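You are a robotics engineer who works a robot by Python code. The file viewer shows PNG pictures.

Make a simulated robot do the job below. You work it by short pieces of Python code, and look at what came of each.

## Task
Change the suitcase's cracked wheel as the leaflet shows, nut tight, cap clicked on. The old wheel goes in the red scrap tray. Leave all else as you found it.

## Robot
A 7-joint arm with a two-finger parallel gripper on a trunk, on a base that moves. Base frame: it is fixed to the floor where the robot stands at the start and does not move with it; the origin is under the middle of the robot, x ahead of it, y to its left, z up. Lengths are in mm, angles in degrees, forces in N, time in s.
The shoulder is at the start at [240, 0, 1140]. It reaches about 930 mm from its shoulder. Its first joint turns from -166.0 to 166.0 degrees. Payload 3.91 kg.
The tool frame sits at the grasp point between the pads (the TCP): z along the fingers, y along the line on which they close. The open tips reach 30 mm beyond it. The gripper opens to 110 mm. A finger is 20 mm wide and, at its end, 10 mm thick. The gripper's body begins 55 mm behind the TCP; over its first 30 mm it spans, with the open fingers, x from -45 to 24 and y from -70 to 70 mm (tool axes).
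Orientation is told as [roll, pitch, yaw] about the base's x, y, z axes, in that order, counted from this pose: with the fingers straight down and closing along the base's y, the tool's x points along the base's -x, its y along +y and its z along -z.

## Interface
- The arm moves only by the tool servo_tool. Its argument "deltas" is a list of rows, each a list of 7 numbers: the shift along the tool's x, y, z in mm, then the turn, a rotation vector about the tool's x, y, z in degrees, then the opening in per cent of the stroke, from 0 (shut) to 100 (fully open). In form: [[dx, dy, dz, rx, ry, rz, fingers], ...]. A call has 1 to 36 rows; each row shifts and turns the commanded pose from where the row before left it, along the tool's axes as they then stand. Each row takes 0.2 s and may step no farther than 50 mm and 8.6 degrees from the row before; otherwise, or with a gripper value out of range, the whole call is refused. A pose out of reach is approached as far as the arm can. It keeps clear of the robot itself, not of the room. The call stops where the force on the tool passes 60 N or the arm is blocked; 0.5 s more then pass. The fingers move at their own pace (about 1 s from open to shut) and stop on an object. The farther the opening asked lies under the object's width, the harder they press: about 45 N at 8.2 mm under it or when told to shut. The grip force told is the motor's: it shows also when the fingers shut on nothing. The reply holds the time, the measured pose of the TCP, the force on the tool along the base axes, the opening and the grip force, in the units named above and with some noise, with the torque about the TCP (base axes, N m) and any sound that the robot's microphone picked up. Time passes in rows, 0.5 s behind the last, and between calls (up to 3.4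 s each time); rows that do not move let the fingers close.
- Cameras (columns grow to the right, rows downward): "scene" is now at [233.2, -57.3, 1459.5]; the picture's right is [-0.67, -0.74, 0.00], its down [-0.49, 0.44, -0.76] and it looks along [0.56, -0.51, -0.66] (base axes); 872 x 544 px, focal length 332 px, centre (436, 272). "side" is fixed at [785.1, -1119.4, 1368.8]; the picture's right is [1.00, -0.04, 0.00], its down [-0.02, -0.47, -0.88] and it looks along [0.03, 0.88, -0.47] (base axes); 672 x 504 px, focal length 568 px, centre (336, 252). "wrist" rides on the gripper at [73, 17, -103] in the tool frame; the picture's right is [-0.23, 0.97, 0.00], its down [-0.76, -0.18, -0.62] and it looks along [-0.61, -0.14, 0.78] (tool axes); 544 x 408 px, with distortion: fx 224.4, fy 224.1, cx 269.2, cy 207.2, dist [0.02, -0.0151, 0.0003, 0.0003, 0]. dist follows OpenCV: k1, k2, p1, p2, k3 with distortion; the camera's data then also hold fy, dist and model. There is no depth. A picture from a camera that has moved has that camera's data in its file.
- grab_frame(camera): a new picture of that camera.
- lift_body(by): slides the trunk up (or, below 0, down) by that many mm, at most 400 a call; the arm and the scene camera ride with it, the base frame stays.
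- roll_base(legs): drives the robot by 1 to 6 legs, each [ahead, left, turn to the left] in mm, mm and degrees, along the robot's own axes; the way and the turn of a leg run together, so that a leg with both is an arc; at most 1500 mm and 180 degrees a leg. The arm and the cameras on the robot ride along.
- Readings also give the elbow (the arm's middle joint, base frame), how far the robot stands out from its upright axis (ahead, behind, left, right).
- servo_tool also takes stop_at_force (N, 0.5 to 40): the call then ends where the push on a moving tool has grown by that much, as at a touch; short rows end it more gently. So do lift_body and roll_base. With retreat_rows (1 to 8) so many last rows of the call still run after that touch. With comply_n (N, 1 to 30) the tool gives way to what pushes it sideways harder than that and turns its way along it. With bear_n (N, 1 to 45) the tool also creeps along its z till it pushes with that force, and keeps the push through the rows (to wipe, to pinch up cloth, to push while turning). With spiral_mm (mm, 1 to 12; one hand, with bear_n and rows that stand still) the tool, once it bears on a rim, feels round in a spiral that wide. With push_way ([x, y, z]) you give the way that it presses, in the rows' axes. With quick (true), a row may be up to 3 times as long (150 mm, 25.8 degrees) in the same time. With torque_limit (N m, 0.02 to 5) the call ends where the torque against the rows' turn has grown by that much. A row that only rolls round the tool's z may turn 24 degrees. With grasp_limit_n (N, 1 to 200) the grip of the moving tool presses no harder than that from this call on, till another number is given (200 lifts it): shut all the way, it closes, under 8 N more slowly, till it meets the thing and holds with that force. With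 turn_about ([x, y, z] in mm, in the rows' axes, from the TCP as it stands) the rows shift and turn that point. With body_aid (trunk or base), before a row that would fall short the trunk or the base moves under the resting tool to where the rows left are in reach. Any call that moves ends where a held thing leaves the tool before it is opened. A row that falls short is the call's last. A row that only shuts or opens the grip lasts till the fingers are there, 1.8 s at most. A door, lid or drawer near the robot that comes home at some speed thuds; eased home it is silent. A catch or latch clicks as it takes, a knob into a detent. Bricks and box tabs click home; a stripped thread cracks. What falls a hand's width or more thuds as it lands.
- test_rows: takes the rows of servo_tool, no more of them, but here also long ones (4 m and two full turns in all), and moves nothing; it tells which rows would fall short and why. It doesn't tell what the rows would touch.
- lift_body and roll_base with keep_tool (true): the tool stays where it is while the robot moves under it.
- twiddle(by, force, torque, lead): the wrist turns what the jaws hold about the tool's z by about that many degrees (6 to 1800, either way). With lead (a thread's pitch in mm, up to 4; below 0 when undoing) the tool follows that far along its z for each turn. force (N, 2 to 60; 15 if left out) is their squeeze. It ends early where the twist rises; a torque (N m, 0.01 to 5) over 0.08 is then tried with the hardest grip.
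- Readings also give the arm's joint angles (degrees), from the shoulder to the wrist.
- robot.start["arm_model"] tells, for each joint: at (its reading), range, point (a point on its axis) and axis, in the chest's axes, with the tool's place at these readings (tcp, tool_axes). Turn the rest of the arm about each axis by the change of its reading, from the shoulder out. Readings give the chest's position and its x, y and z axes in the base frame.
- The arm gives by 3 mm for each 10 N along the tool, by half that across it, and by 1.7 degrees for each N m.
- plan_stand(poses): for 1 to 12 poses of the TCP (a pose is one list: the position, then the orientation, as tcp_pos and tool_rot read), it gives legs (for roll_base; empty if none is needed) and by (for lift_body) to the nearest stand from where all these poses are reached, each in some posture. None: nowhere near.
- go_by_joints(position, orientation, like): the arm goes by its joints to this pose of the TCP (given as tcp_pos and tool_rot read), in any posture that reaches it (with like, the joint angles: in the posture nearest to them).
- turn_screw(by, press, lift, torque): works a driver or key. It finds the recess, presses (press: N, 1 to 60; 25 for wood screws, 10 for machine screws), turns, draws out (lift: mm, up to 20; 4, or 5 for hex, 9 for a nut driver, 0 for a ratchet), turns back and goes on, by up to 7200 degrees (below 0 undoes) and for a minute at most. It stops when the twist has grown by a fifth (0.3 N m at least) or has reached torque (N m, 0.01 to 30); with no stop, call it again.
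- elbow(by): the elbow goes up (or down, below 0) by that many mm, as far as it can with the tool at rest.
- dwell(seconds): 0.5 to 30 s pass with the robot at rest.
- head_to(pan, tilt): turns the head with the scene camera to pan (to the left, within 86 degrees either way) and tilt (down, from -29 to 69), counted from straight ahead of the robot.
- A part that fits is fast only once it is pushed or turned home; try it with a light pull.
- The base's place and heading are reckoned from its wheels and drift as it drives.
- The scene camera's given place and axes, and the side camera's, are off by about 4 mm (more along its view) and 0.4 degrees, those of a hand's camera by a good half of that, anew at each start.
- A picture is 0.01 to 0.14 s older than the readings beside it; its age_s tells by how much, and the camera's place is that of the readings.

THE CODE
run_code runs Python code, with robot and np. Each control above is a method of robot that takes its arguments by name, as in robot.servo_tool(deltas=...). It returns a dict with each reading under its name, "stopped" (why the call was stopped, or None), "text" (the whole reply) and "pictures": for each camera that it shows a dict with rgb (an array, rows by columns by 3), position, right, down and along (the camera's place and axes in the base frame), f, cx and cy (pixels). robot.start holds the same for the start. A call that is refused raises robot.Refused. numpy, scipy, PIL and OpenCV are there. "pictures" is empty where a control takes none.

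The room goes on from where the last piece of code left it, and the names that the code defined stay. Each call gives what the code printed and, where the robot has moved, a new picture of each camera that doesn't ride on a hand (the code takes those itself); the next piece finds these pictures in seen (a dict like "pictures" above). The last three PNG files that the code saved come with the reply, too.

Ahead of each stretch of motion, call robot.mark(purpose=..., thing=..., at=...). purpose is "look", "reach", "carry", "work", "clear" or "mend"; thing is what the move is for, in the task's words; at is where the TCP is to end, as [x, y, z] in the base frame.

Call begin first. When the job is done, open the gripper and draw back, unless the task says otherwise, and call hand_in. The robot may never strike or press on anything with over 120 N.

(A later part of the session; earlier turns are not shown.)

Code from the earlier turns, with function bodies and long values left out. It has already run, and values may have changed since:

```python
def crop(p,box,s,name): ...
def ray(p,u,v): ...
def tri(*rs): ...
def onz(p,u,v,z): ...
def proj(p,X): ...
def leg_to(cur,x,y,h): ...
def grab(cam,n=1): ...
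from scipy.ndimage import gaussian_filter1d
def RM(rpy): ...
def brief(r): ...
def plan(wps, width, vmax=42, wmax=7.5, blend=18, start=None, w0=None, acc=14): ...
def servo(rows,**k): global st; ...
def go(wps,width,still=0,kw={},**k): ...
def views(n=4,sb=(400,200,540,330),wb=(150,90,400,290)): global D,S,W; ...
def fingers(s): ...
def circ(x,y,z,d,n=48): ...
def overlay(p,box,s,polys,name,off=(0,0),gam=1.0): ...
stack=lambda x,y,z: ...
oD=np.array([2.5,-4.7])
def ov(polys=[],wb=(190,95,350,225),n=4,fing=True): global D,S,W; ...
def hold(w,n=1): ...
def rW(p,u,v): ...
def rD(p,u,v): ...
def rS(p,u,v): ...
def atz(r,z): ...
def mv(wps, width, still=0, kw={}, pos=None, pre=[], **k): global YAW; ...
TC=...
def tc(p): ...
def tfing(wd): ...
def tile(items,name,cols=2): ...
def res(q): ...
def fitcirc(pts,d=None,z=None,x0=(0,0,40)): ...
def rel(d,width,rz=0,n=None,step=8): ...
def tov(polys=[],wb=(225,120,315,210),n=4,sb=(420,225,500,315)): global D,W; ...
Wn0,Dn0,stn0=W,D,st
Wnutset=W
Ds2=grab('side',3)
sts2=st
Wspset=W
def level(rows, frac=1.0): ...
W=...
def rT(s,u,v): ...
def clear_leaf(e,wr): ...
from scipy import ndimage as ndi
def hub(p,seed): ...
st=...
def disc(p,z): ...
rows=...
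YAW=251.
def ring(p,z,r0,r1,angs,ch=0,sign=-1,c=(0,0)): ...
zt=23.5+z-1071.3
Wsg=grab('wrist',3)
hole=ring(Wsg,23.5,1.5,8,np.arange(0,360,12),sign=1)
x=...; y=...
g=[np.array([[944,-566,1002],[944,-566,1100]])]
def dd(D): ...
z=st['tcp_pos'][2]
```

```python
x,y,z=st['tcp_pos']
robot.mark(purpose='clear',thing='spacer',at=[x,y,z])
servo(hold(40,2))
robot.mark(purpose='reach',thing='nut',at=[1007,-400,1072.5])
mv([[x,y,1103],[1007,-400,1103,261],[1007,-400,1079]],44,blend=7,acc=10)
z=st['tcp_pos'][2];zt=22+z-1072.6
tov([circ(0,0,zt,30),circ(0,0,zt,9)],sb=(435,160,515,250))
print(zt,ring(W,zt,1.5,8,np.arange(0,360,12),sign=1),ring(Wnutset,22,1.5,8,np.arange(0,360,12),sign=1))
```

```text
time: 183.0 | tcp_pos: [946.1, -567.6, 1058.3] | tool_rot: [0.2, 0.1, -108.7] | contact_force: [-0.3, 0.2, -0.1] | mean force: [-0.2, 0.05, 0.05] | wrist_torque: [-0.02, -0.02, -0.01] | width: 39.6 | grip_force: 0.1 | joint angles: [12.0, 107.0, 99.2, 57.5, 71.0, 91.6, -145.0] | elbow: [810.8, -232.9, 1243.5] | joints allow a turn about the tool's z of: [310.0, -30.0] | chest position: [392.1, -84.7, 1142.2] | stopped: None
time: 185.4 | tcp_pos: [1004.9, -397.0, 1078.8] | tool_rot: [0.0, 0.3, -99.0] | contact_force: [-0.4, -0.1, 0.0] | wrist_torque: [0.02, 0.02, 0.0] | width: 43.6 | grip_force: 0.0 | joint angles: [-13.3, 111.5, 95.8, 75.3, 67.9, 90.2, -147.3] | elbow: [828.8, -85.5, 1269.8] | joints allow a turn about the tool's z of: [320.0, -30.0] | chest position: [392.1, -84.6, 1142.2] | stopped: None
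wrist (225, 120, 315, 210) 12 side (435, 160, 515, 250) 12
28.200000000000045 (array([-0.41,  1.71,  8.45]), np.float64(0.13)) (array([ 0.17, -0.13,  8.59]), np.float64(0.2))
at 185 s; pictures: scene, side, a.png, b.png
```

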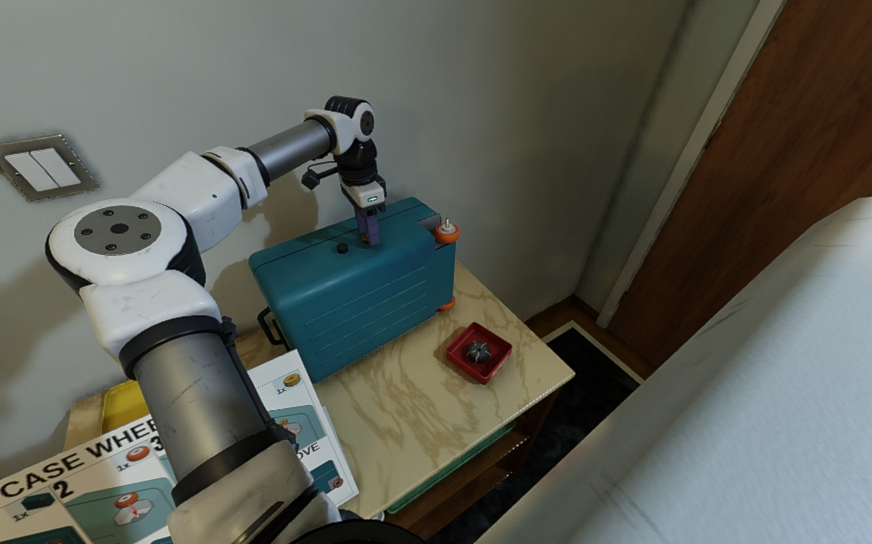

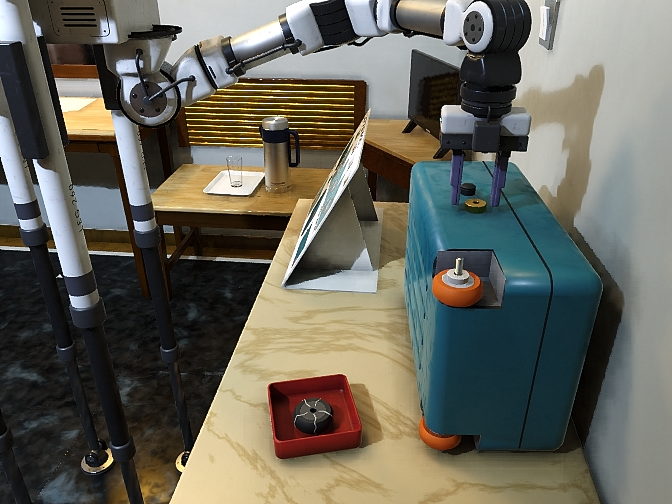

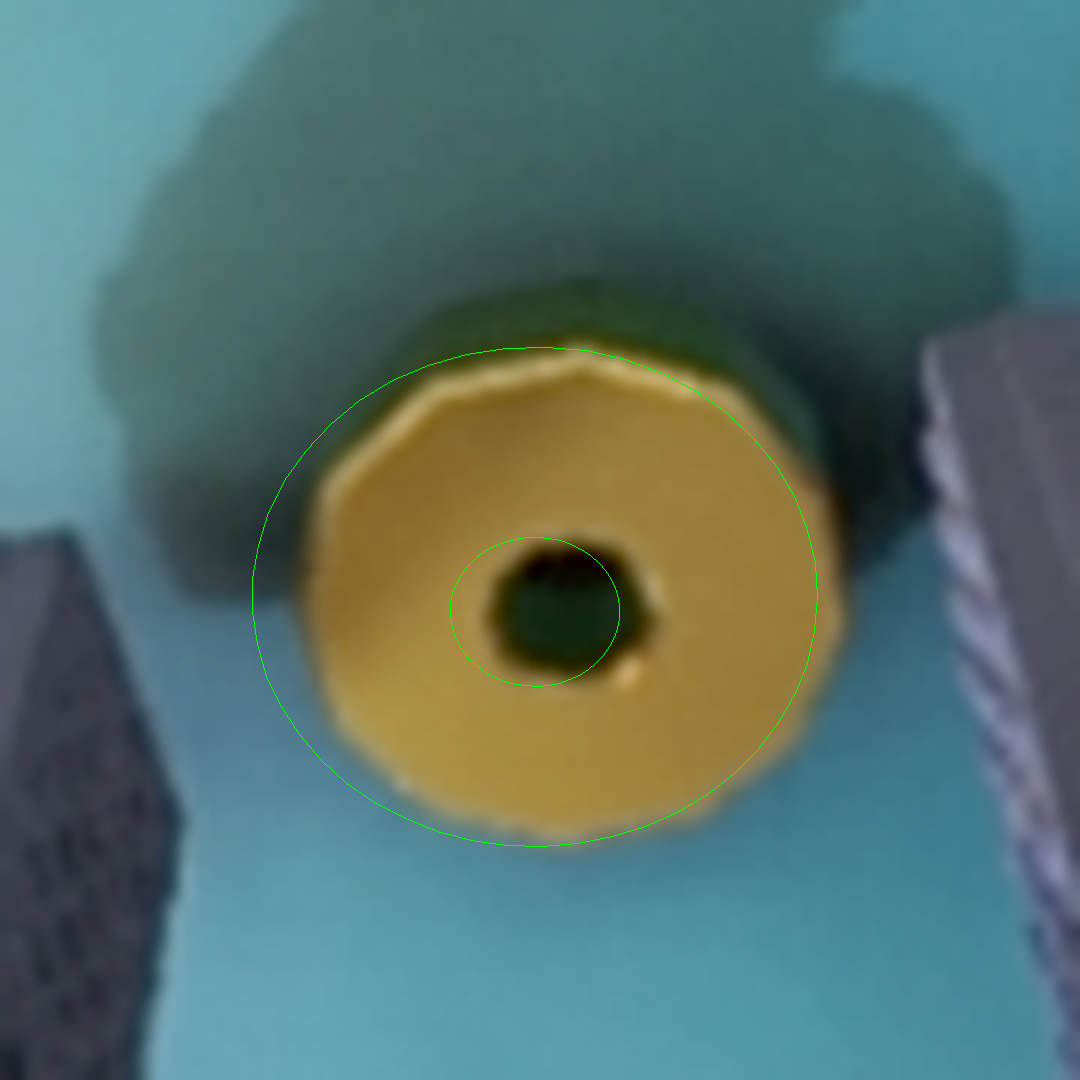

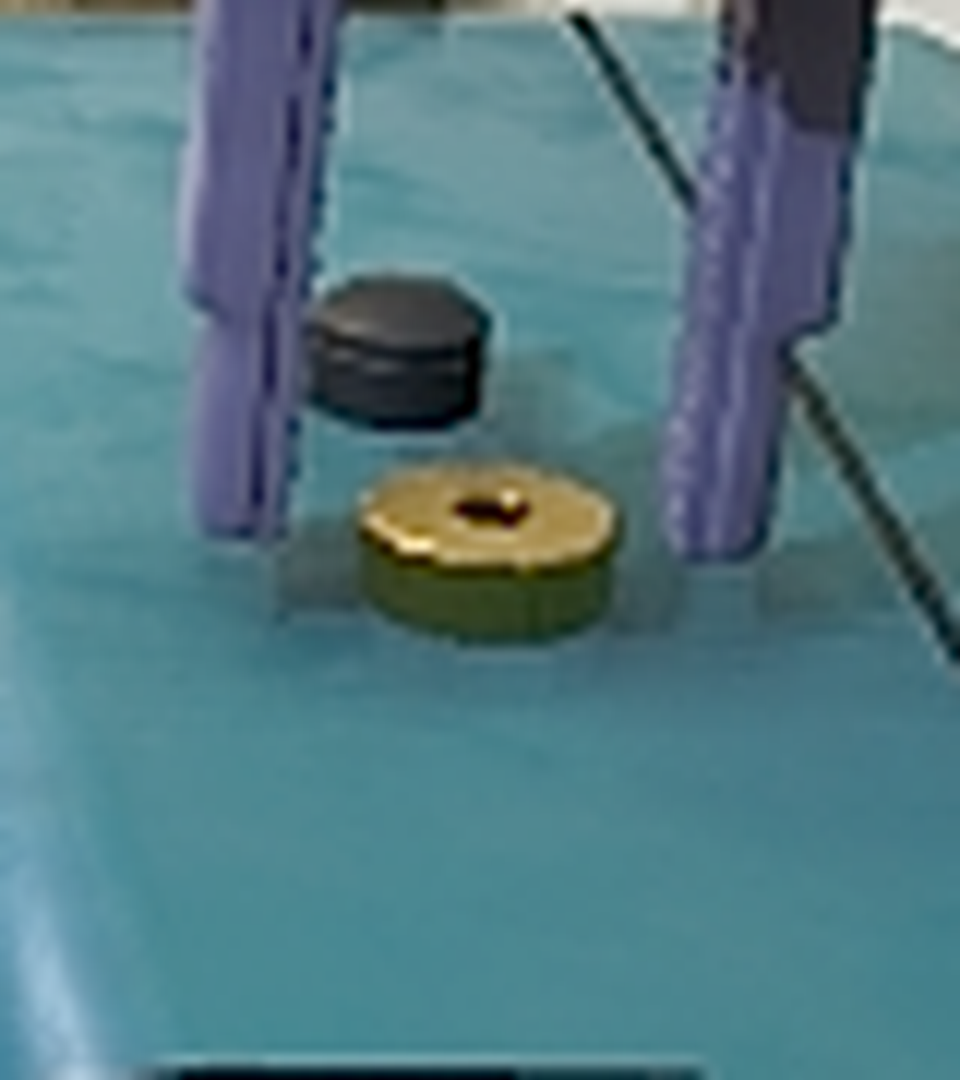

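```python
servo(rel([-.4,1.8,6.2],36,n=2)+hold(0,4),grasp_limit_n=28)
Wng=grab('wrist',3);hole=ring(Wng,22,1.5,8,np.arange(0,360,12),sign=1);print('hole',hole)
if 25<st['width']<31 and np.linalg.norm(hole[0][:2])<2:
    robot.mark(purpose='carry',thing='nut',at=[946,-567,1073])
    x,y,z=st['tcp_pos']
    mv([[x,y,1106],[946,-566.5,1110],[946,-566.5,1092.5]],0,blend=6,acc=10)
z=st['tcp_pos'][2]
tov([circ(0,0,22,30),circ(0,0,22,9),circ(0,0,z-1027.7,37.3),circ(0,0,z-1034.7,25)],wb=(215,95,325,205))
print('hub',ring(W,z-1027.7,14,23,np.arange(-60,90,6),ch=[-1,0,1]))
overlay(dd(D),(430,235,490,295),14,g,'b.png',gam=.7)
```

```text
time: 187.4 | tcp_pos: [1006.1, -399.0, 1074.0] | tool_rot: [0.0, 0.3, -99.0] | contact_force: [-1.2, -0.1, 0.3] | mean force: [-0.11, 0.23, 0.25] | wrist_torque: [0.02, 0.03, 0.0] | width: 28.5 | grip_force: 25.8 | joint angles: [-13.1, 111.0, 96.2, 75.2, 68.2, 89.8, -147.2] | elbow: [829.9, -84.8, 1266.4] | joints allow a turn about the tool's z of: [320.0, -30.0] | chest position: [392.1, -84.7, 1142.2] | stopped: None
hole (array([ 0.  , -0.03,  8.61]), np.float64(0.19))
time: 189.7 | tcp_pos: [946.6, -567.7, 1091.5] | tool_rot: [0.2, 0.0, -99.0] | contact_force: [-0.8, -0.5, -0.6] | wrist_torque: [0.0, 0.02, 0.0] | width: 28.5 | grip_force: 25.6 | joint angles: [13.4, 109.8, 99.8, 54.0, 68.6, 93.9, -152.9] | elbow: [802.4, -235.3, 1256.6] | joints allow a turn about the tool's z of: [320.0, -20.0] | chest position: [392.1, -84.8, 1142.3] | stopped: None
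wrist (215, 95, 325, 205) 10 side (420, 225, 500, 315) 12
hub (array([ 1.19, -1.29, 37.49]), np.float64(0.04))
at 190 s; pictures: scene, side, a.png, b.png
```

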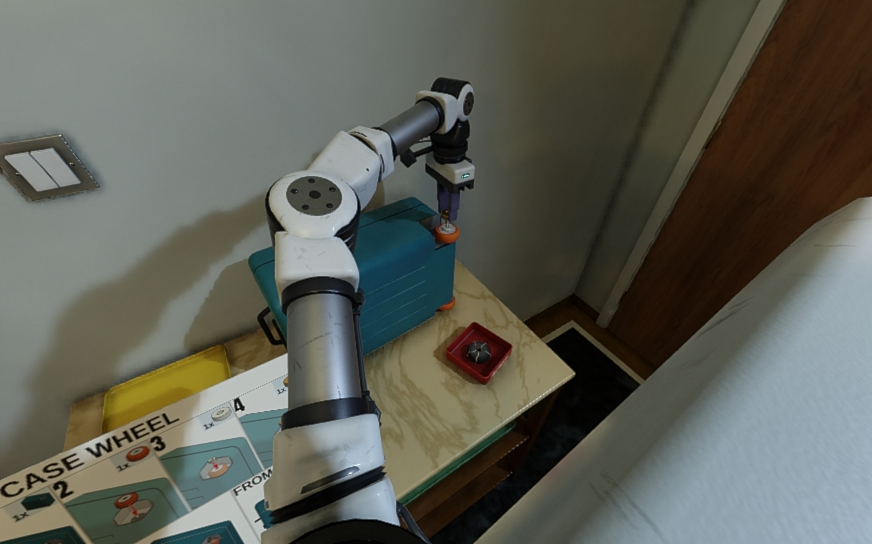

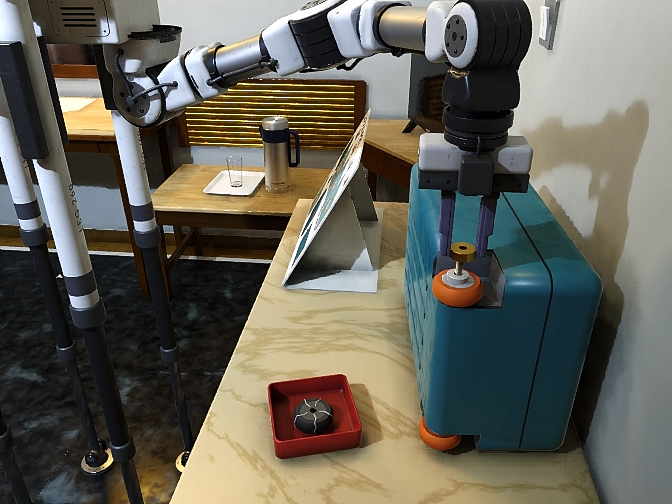

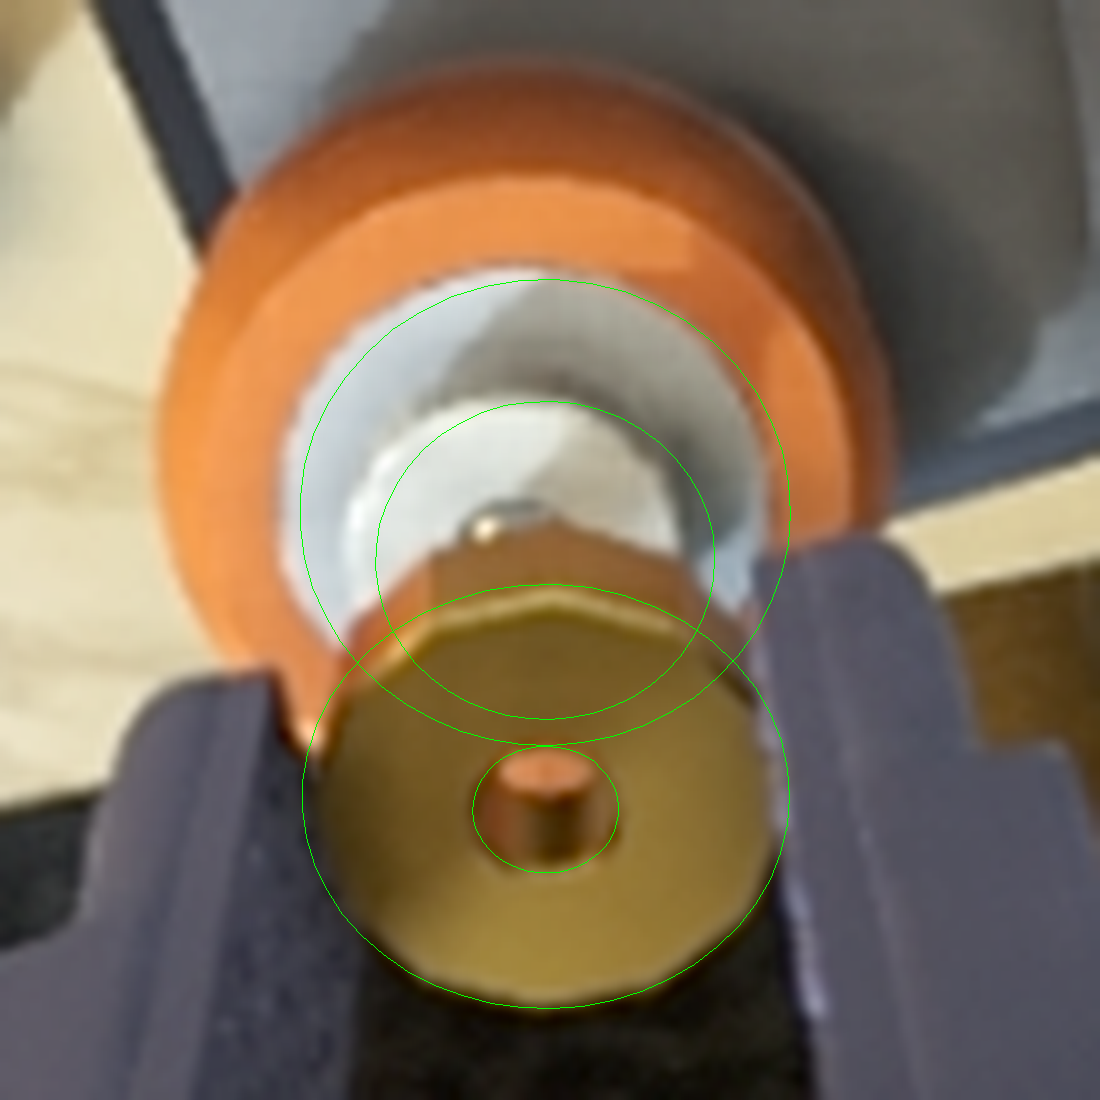

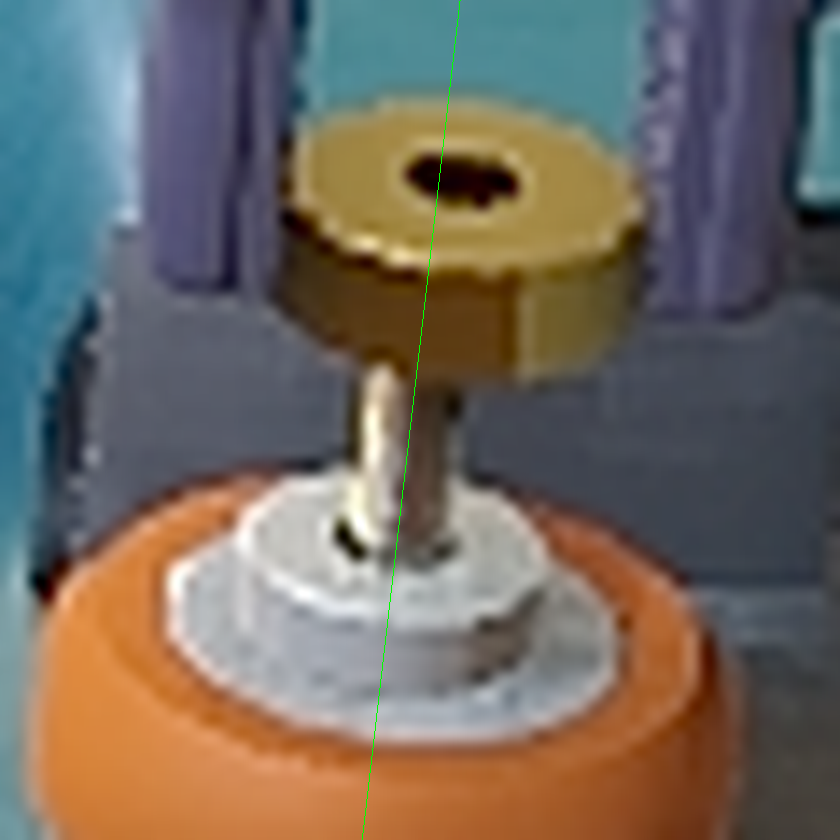

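```python
servo([[1.05,-1.6,.8,0,0,0,0]]+[[0,0,1.5,0,0,0,0]]*15,stop_at_force=3.5)
z=st['tcp_pos'][2]
tov([circ(0,0,22,30),circ(0,0,z-1055,7)])
```

```text
time: 193.3 | tcp_pos: [944.8, -564.3, 1073.2] | tool_rot: [0.2, 0.0, -99.0] | contact_force: [0.9, 0.9, 0.6] | wrist_torque: [-0.02, 0.01, -0.01] | width: 28.5 | grip_force: 26.0 | joint angles: [12.3, 108.8, 100.2, 56.6, 69.0, 92.1, -154.0] | elbow: [806.4, -230.4, 1252.8] | joints allow a turn about the tool's z of: [320.0, -20.0] | chest position: [392.1, -84.7, 1142.2] | stopped in row 15: the force on the tool changed by as much as was asked; the commanded pose now lies on the row's line, as far along as the tool got | stopped: stopped in row 15: the force on the tool changed by as much as was asked; the commanded pose now lies on the row's line, as far along as the tool got
wrist (225, 120, 315, 210) 12 side (420, 225, 500, 315) 12
at 193 s; pictures: scene, side, a.png, b.png
```

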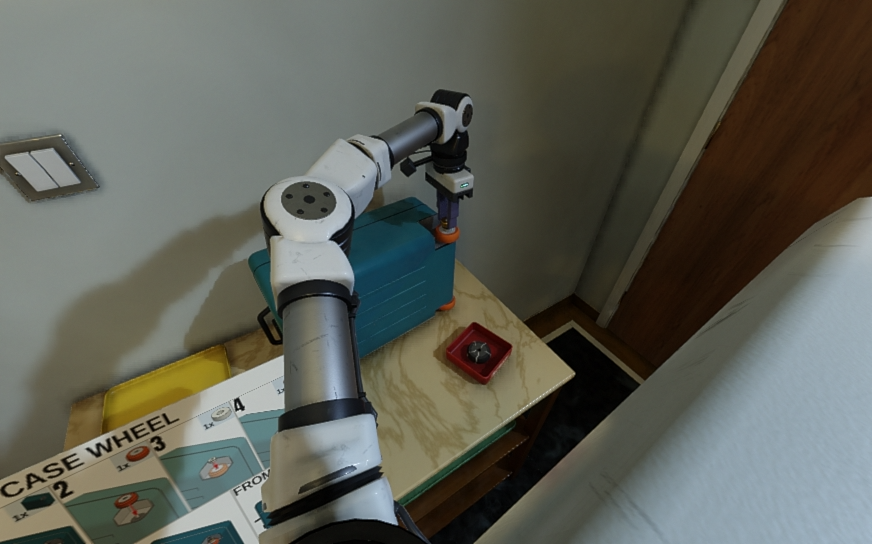

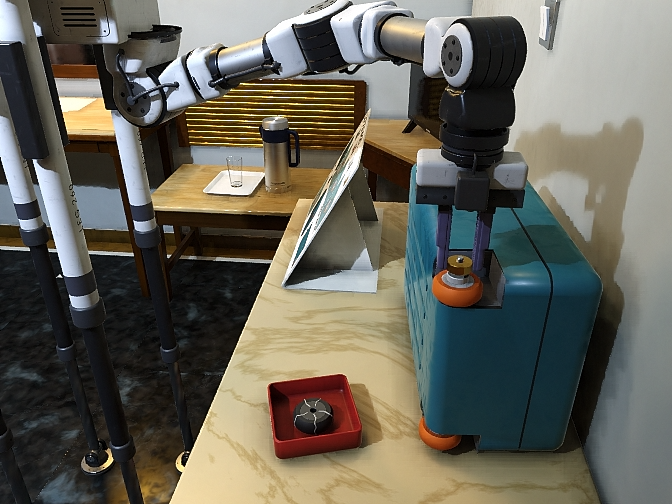

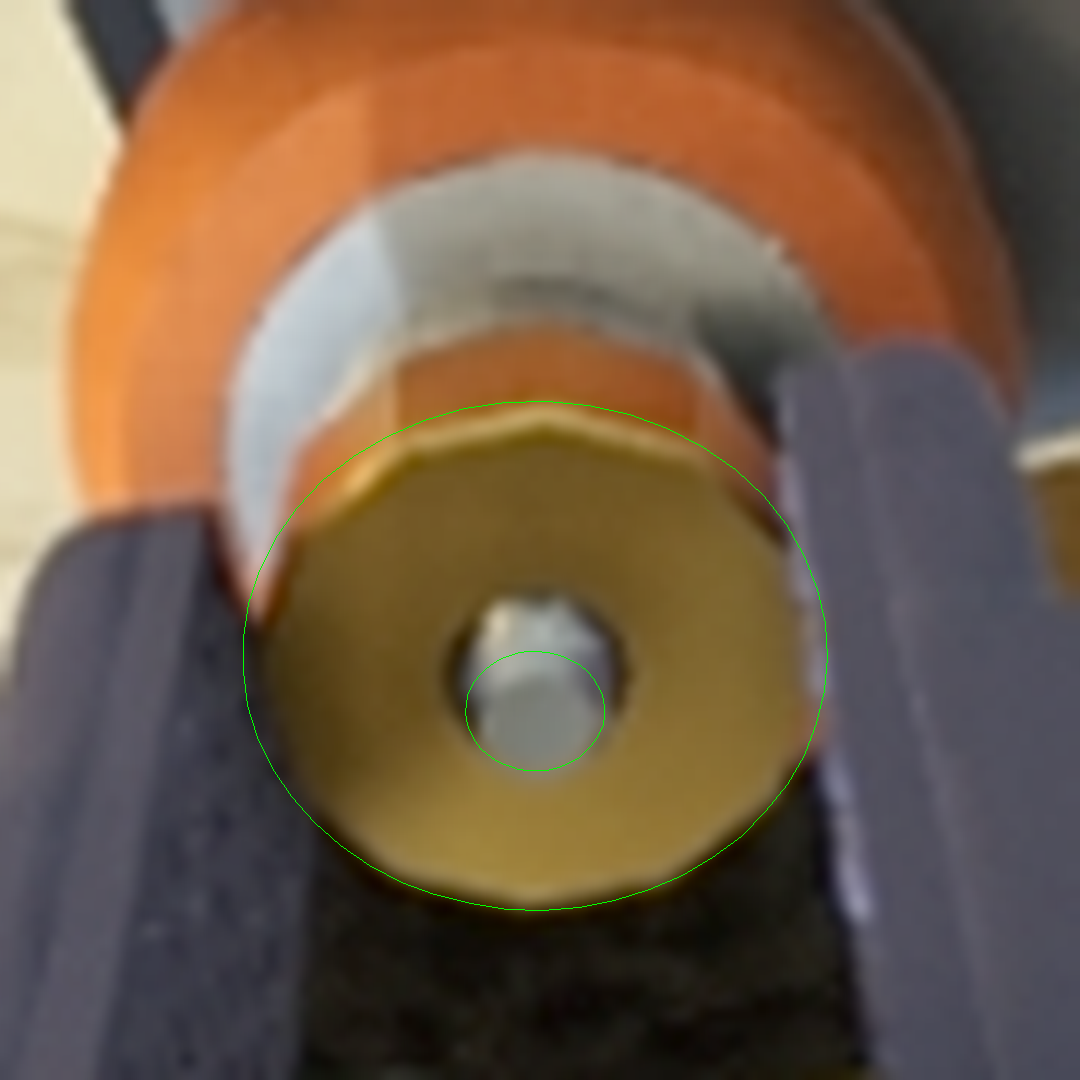

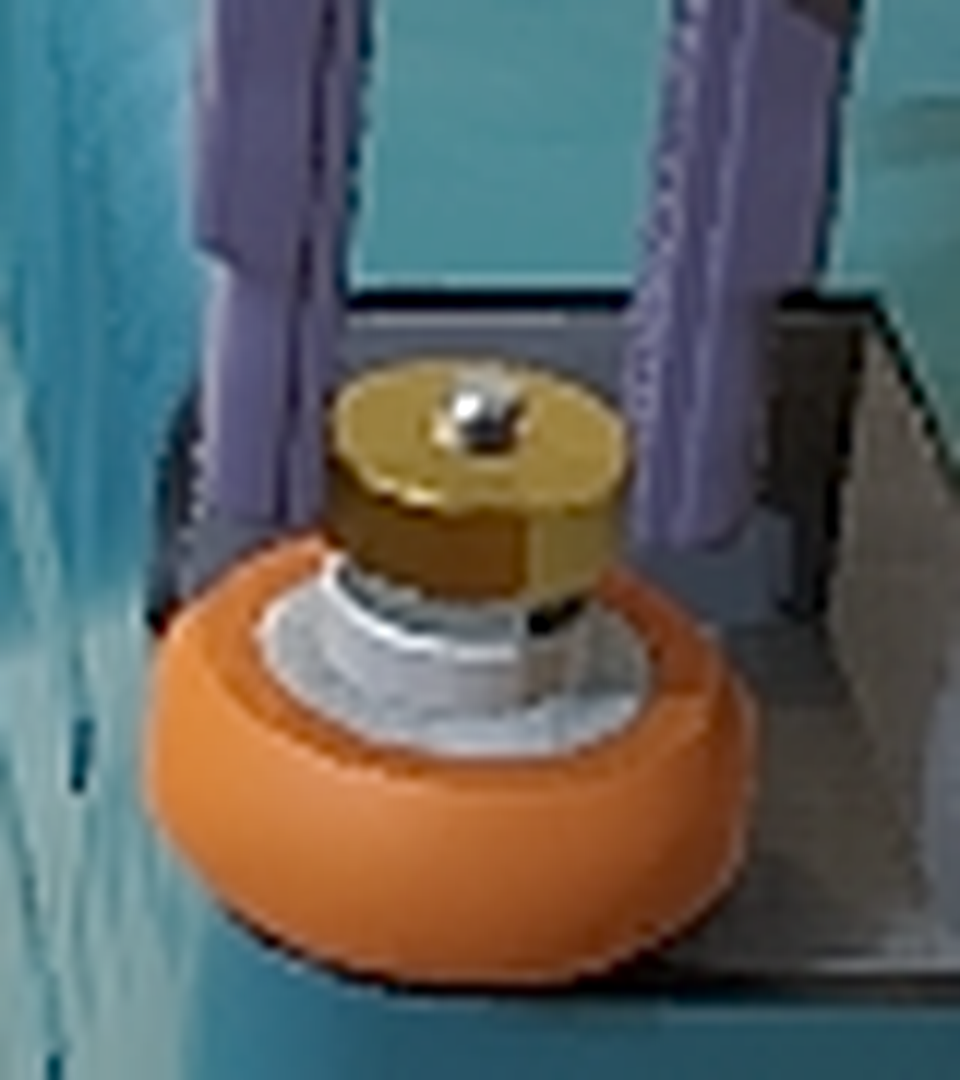

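```python
robot.mark(purpose='work',thing='nut',at=[945,-565,1068])
Dt0=D
st=robot.twiddle(by=720,force=22,lead=1.25); brief(st)
z=st['tcp_pos'][2]
tov([circ(0,0,22,30),circ(0,0,z-1055,7)])
```

```text
time: 219.9 | tcp_pos: [946.5, -565.9, 1070.5] | tool_rot: [-0.3, -0.1, 80.9] | contact_force: [0.0, -0.1, 0.9] | mean force: [-0.37, -0.06, 0.16] | wrist_torque: [0.01, 0.0, -0.03] | width: 44.6 | grip_force: 0.0 | joint angles: [11.9, 103.6, 90.9, 56.7, 78.5, 96.6, 24.6] | elbow: [817.3, -233.4, 1223.9] | chest position: [392.1, -84.7, 1142.2] | fingers rolled: 720.0 | strokes: 5 | stopped: None
wrist (225, 120, 315, 210) 12 side (420, 225, 500, 315) 12
at 220 s; pictures: scene, side, a.png, b.png
```

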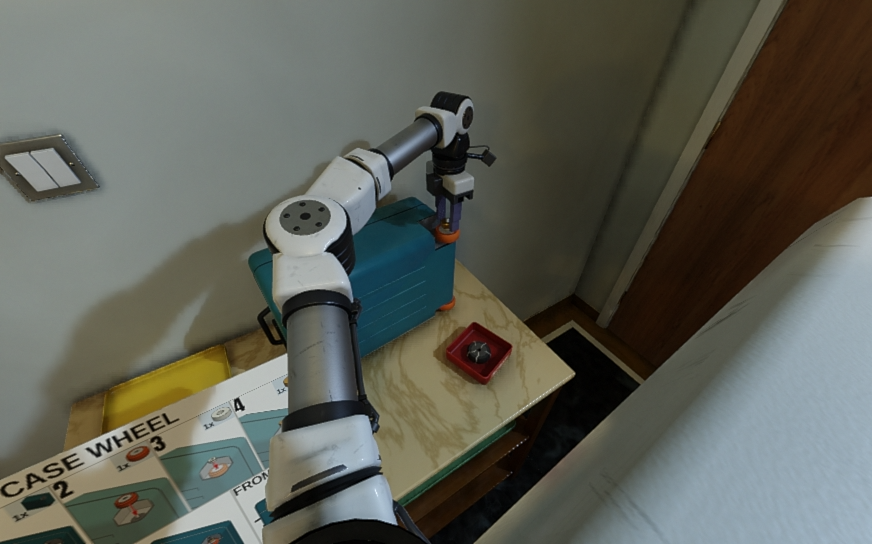

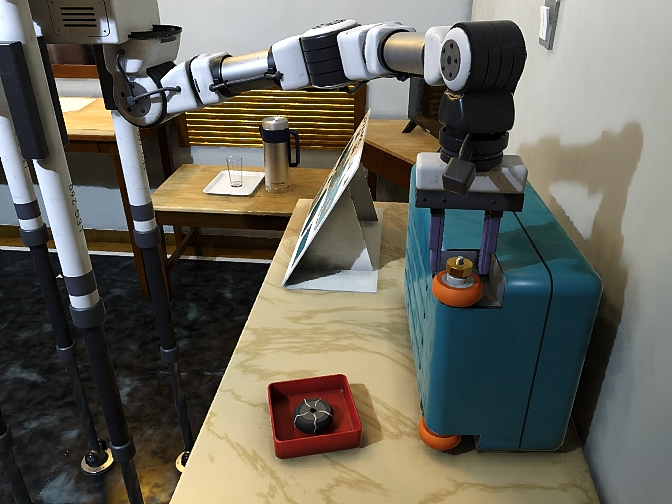

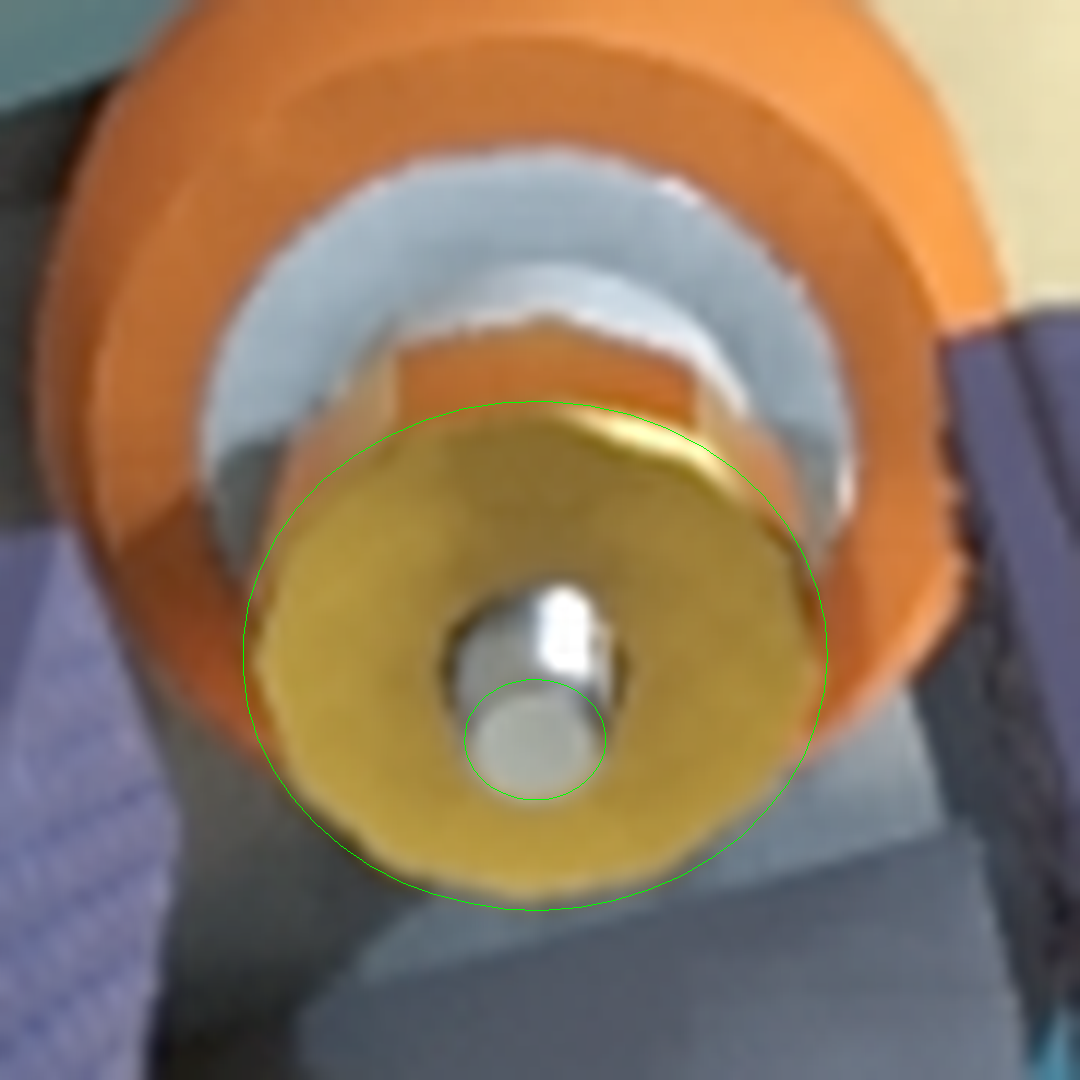

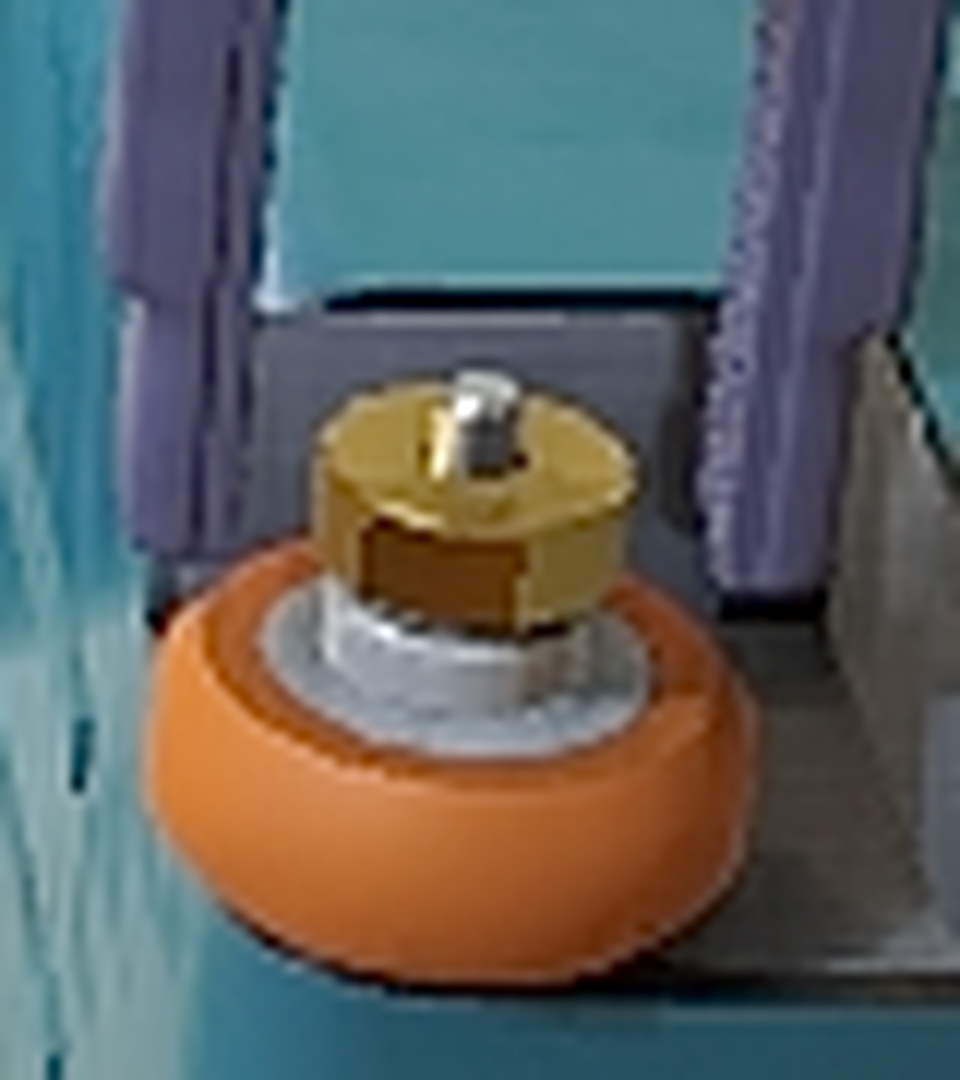

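```python
servo([[0,0,0,0,0,-22.5,38/1.1]]*8,grasp_limit_n=200)
st=robot.twiddle(by=1080,force=25,lead=1.25,torque=0.5); brief(st)
z=st['tcp_pos'][2]
tov([circ(0,0,22,30),circ(0,0,z-1055,7)])
tile([(Dn0,(430,245,490,305),10,[]),(D,(430,245,490,305),10,[])],'b.png',2)
```

```text
time: 222.1 | tcp_pos: [945.2, -565.8, 1069.3] | tool_rot: [0.4, 0.1, -98.7] | contact_force: [0.7, 0.1, -0.4] | wrist_torque: [-0.02, -0.01, 0.01] | width: 38.5 | grip_force: 0.0 | joint angles: [12.5, 109.1, 101.4, 56.8, 68.4, 91.3, -154.3] | elbow: [806.7, -230.5, 1252.8] | joints allow a turn about the tool's z of: [320.0, -20.0] | chest position: [392.1, -84.7, 1142.2] | stopped: None
time: 259.6 | tcp_pos: [946.0, -566.3, 1067.0] | tool_rot: [-0.3, 1.4, 167.1] | contact_force: [-0.2, 0.0, -0.2] | mean force: [-0.21, -0.13, -0.28] | wrist_torque: [-0.01, 0.0, -0.02] | width: 44.2 | grip_force: 0.0 | joint angles: [11.8, 106.1, 95.7, 57.8, 74.7, 93.5, -61.6] | elbow: [812.7, -229.3, 1238.5] | chest position: [392.1, -84.7, 1142.2] | fingers rolled: 753.0 | strokes: 7 | stopped: the twist at the wrist rose to the torque asked for | stopped: the twist at the wrist rose to the torque asked for
wrist (225, 120, 315, 210) 12 side (420, 225, 500, 315) 12
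at 260 s; pictures: scene, side, a.png, t.png, b.png
```

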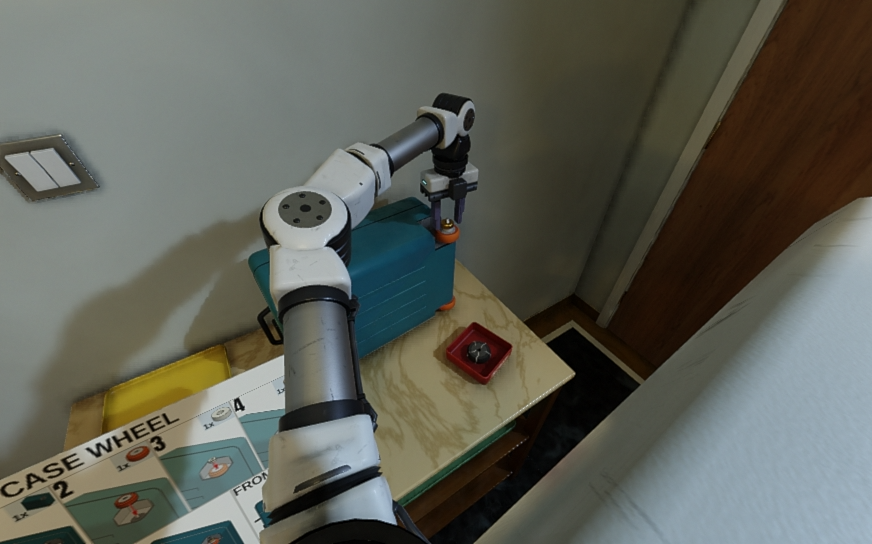

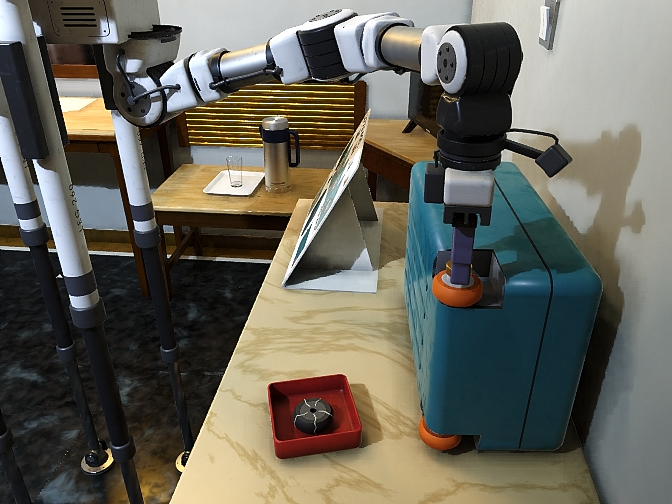

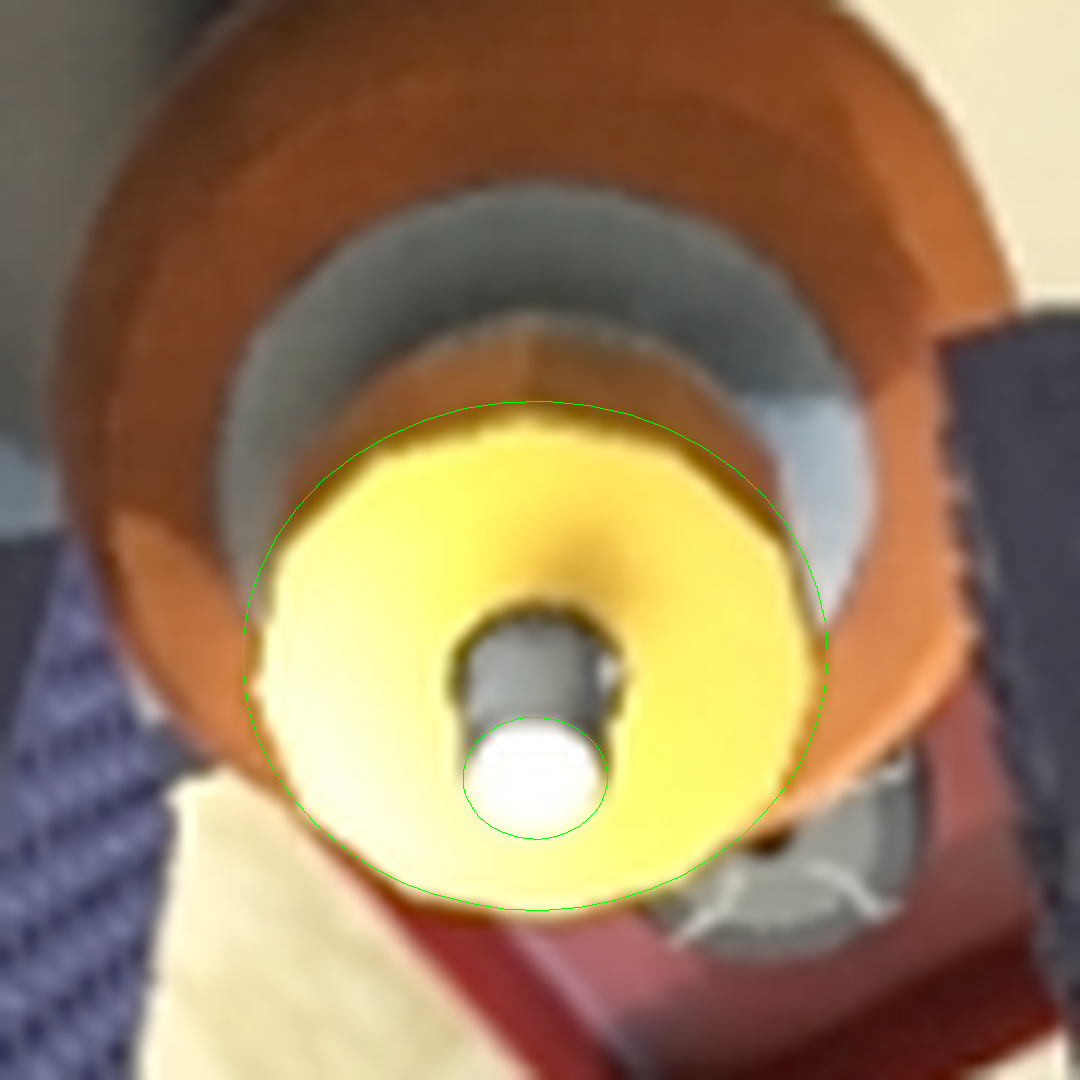

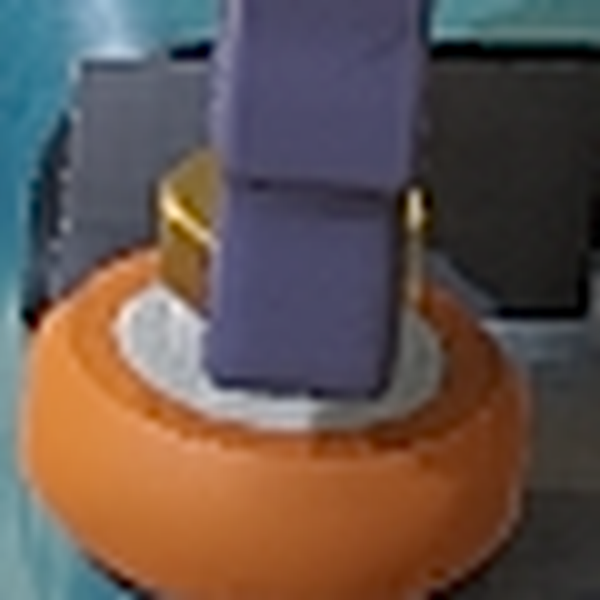

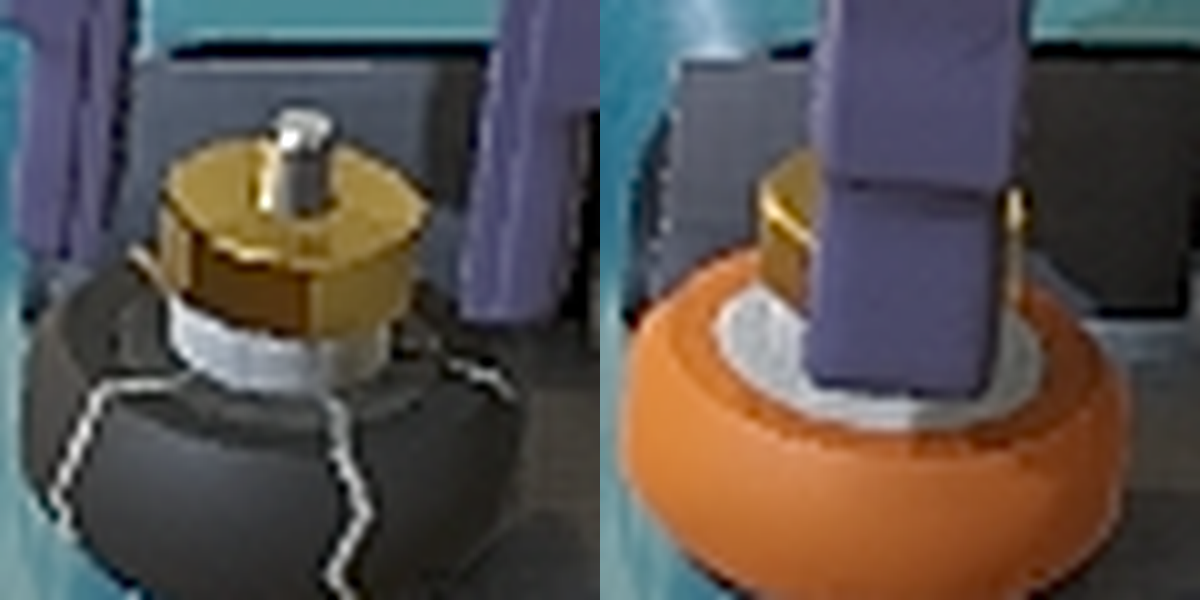

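```python
servo(level([[-.4,.1,0,0,0,-3,34/1.1]])+hold(0,4),turn_about=[0,0,26])
y0=st['tool_rot'][2]
servo([[0,0,0,0,0,1.0,0]]*20,torque_limit=0.75)
print('turned',y0-st['tool_rot'][2])
tov([circ(0,0,22,30)])
```

```text
time: 261.1 | tcp_pos: [946.4, -566.2, 1066.8] | tool_rot: [-0.2, -0.1, 170.1] | contact_force: [0.4, 1.1, 0.2] | mean force: [-0.14, -0.1, -0.11] | wrist_torque: [0.0, -0.03, -0.01] | width: 28.0 | grip_force: 45.1 | joint angles: [12.3, 105.8, 95.7, 56.0, 73.7, 94.4, -63.6] | elbow: [810.4, -229.9, 1236.1] | joints allow a turn about the tool's z of: [230.0, -110.0] | chest position: [392.1, -84.7, 1142.2] | stopped: None
time: 266.5 | tcp_pos: [946.5, -566.5, 1066.8] | tool_rot: [0.1, 0.0, 150.6] | contact_force: [0.6, 0.4, 0.3] | wrist_torque: [0.02, -0.01, 0.21] | width: 28.7 | grip_force: 45.4 | joint angles: [12.0, 105.2, 94.5, 56.4, 74.9, 94.6, -44.5] | elbow: [814.7, -229.9, 1233.3] | joints allow a turn about the tool's z of: [210.0, -130.0] | chest position: [392.1, -84.7, 1142.2] | stopped: None
turned 19.5
wrist (225, 120, 315, 210) 12 side (420, 225, 500, 315) 12
at 267 s; pictures: scene, side, a.png, b.png
```

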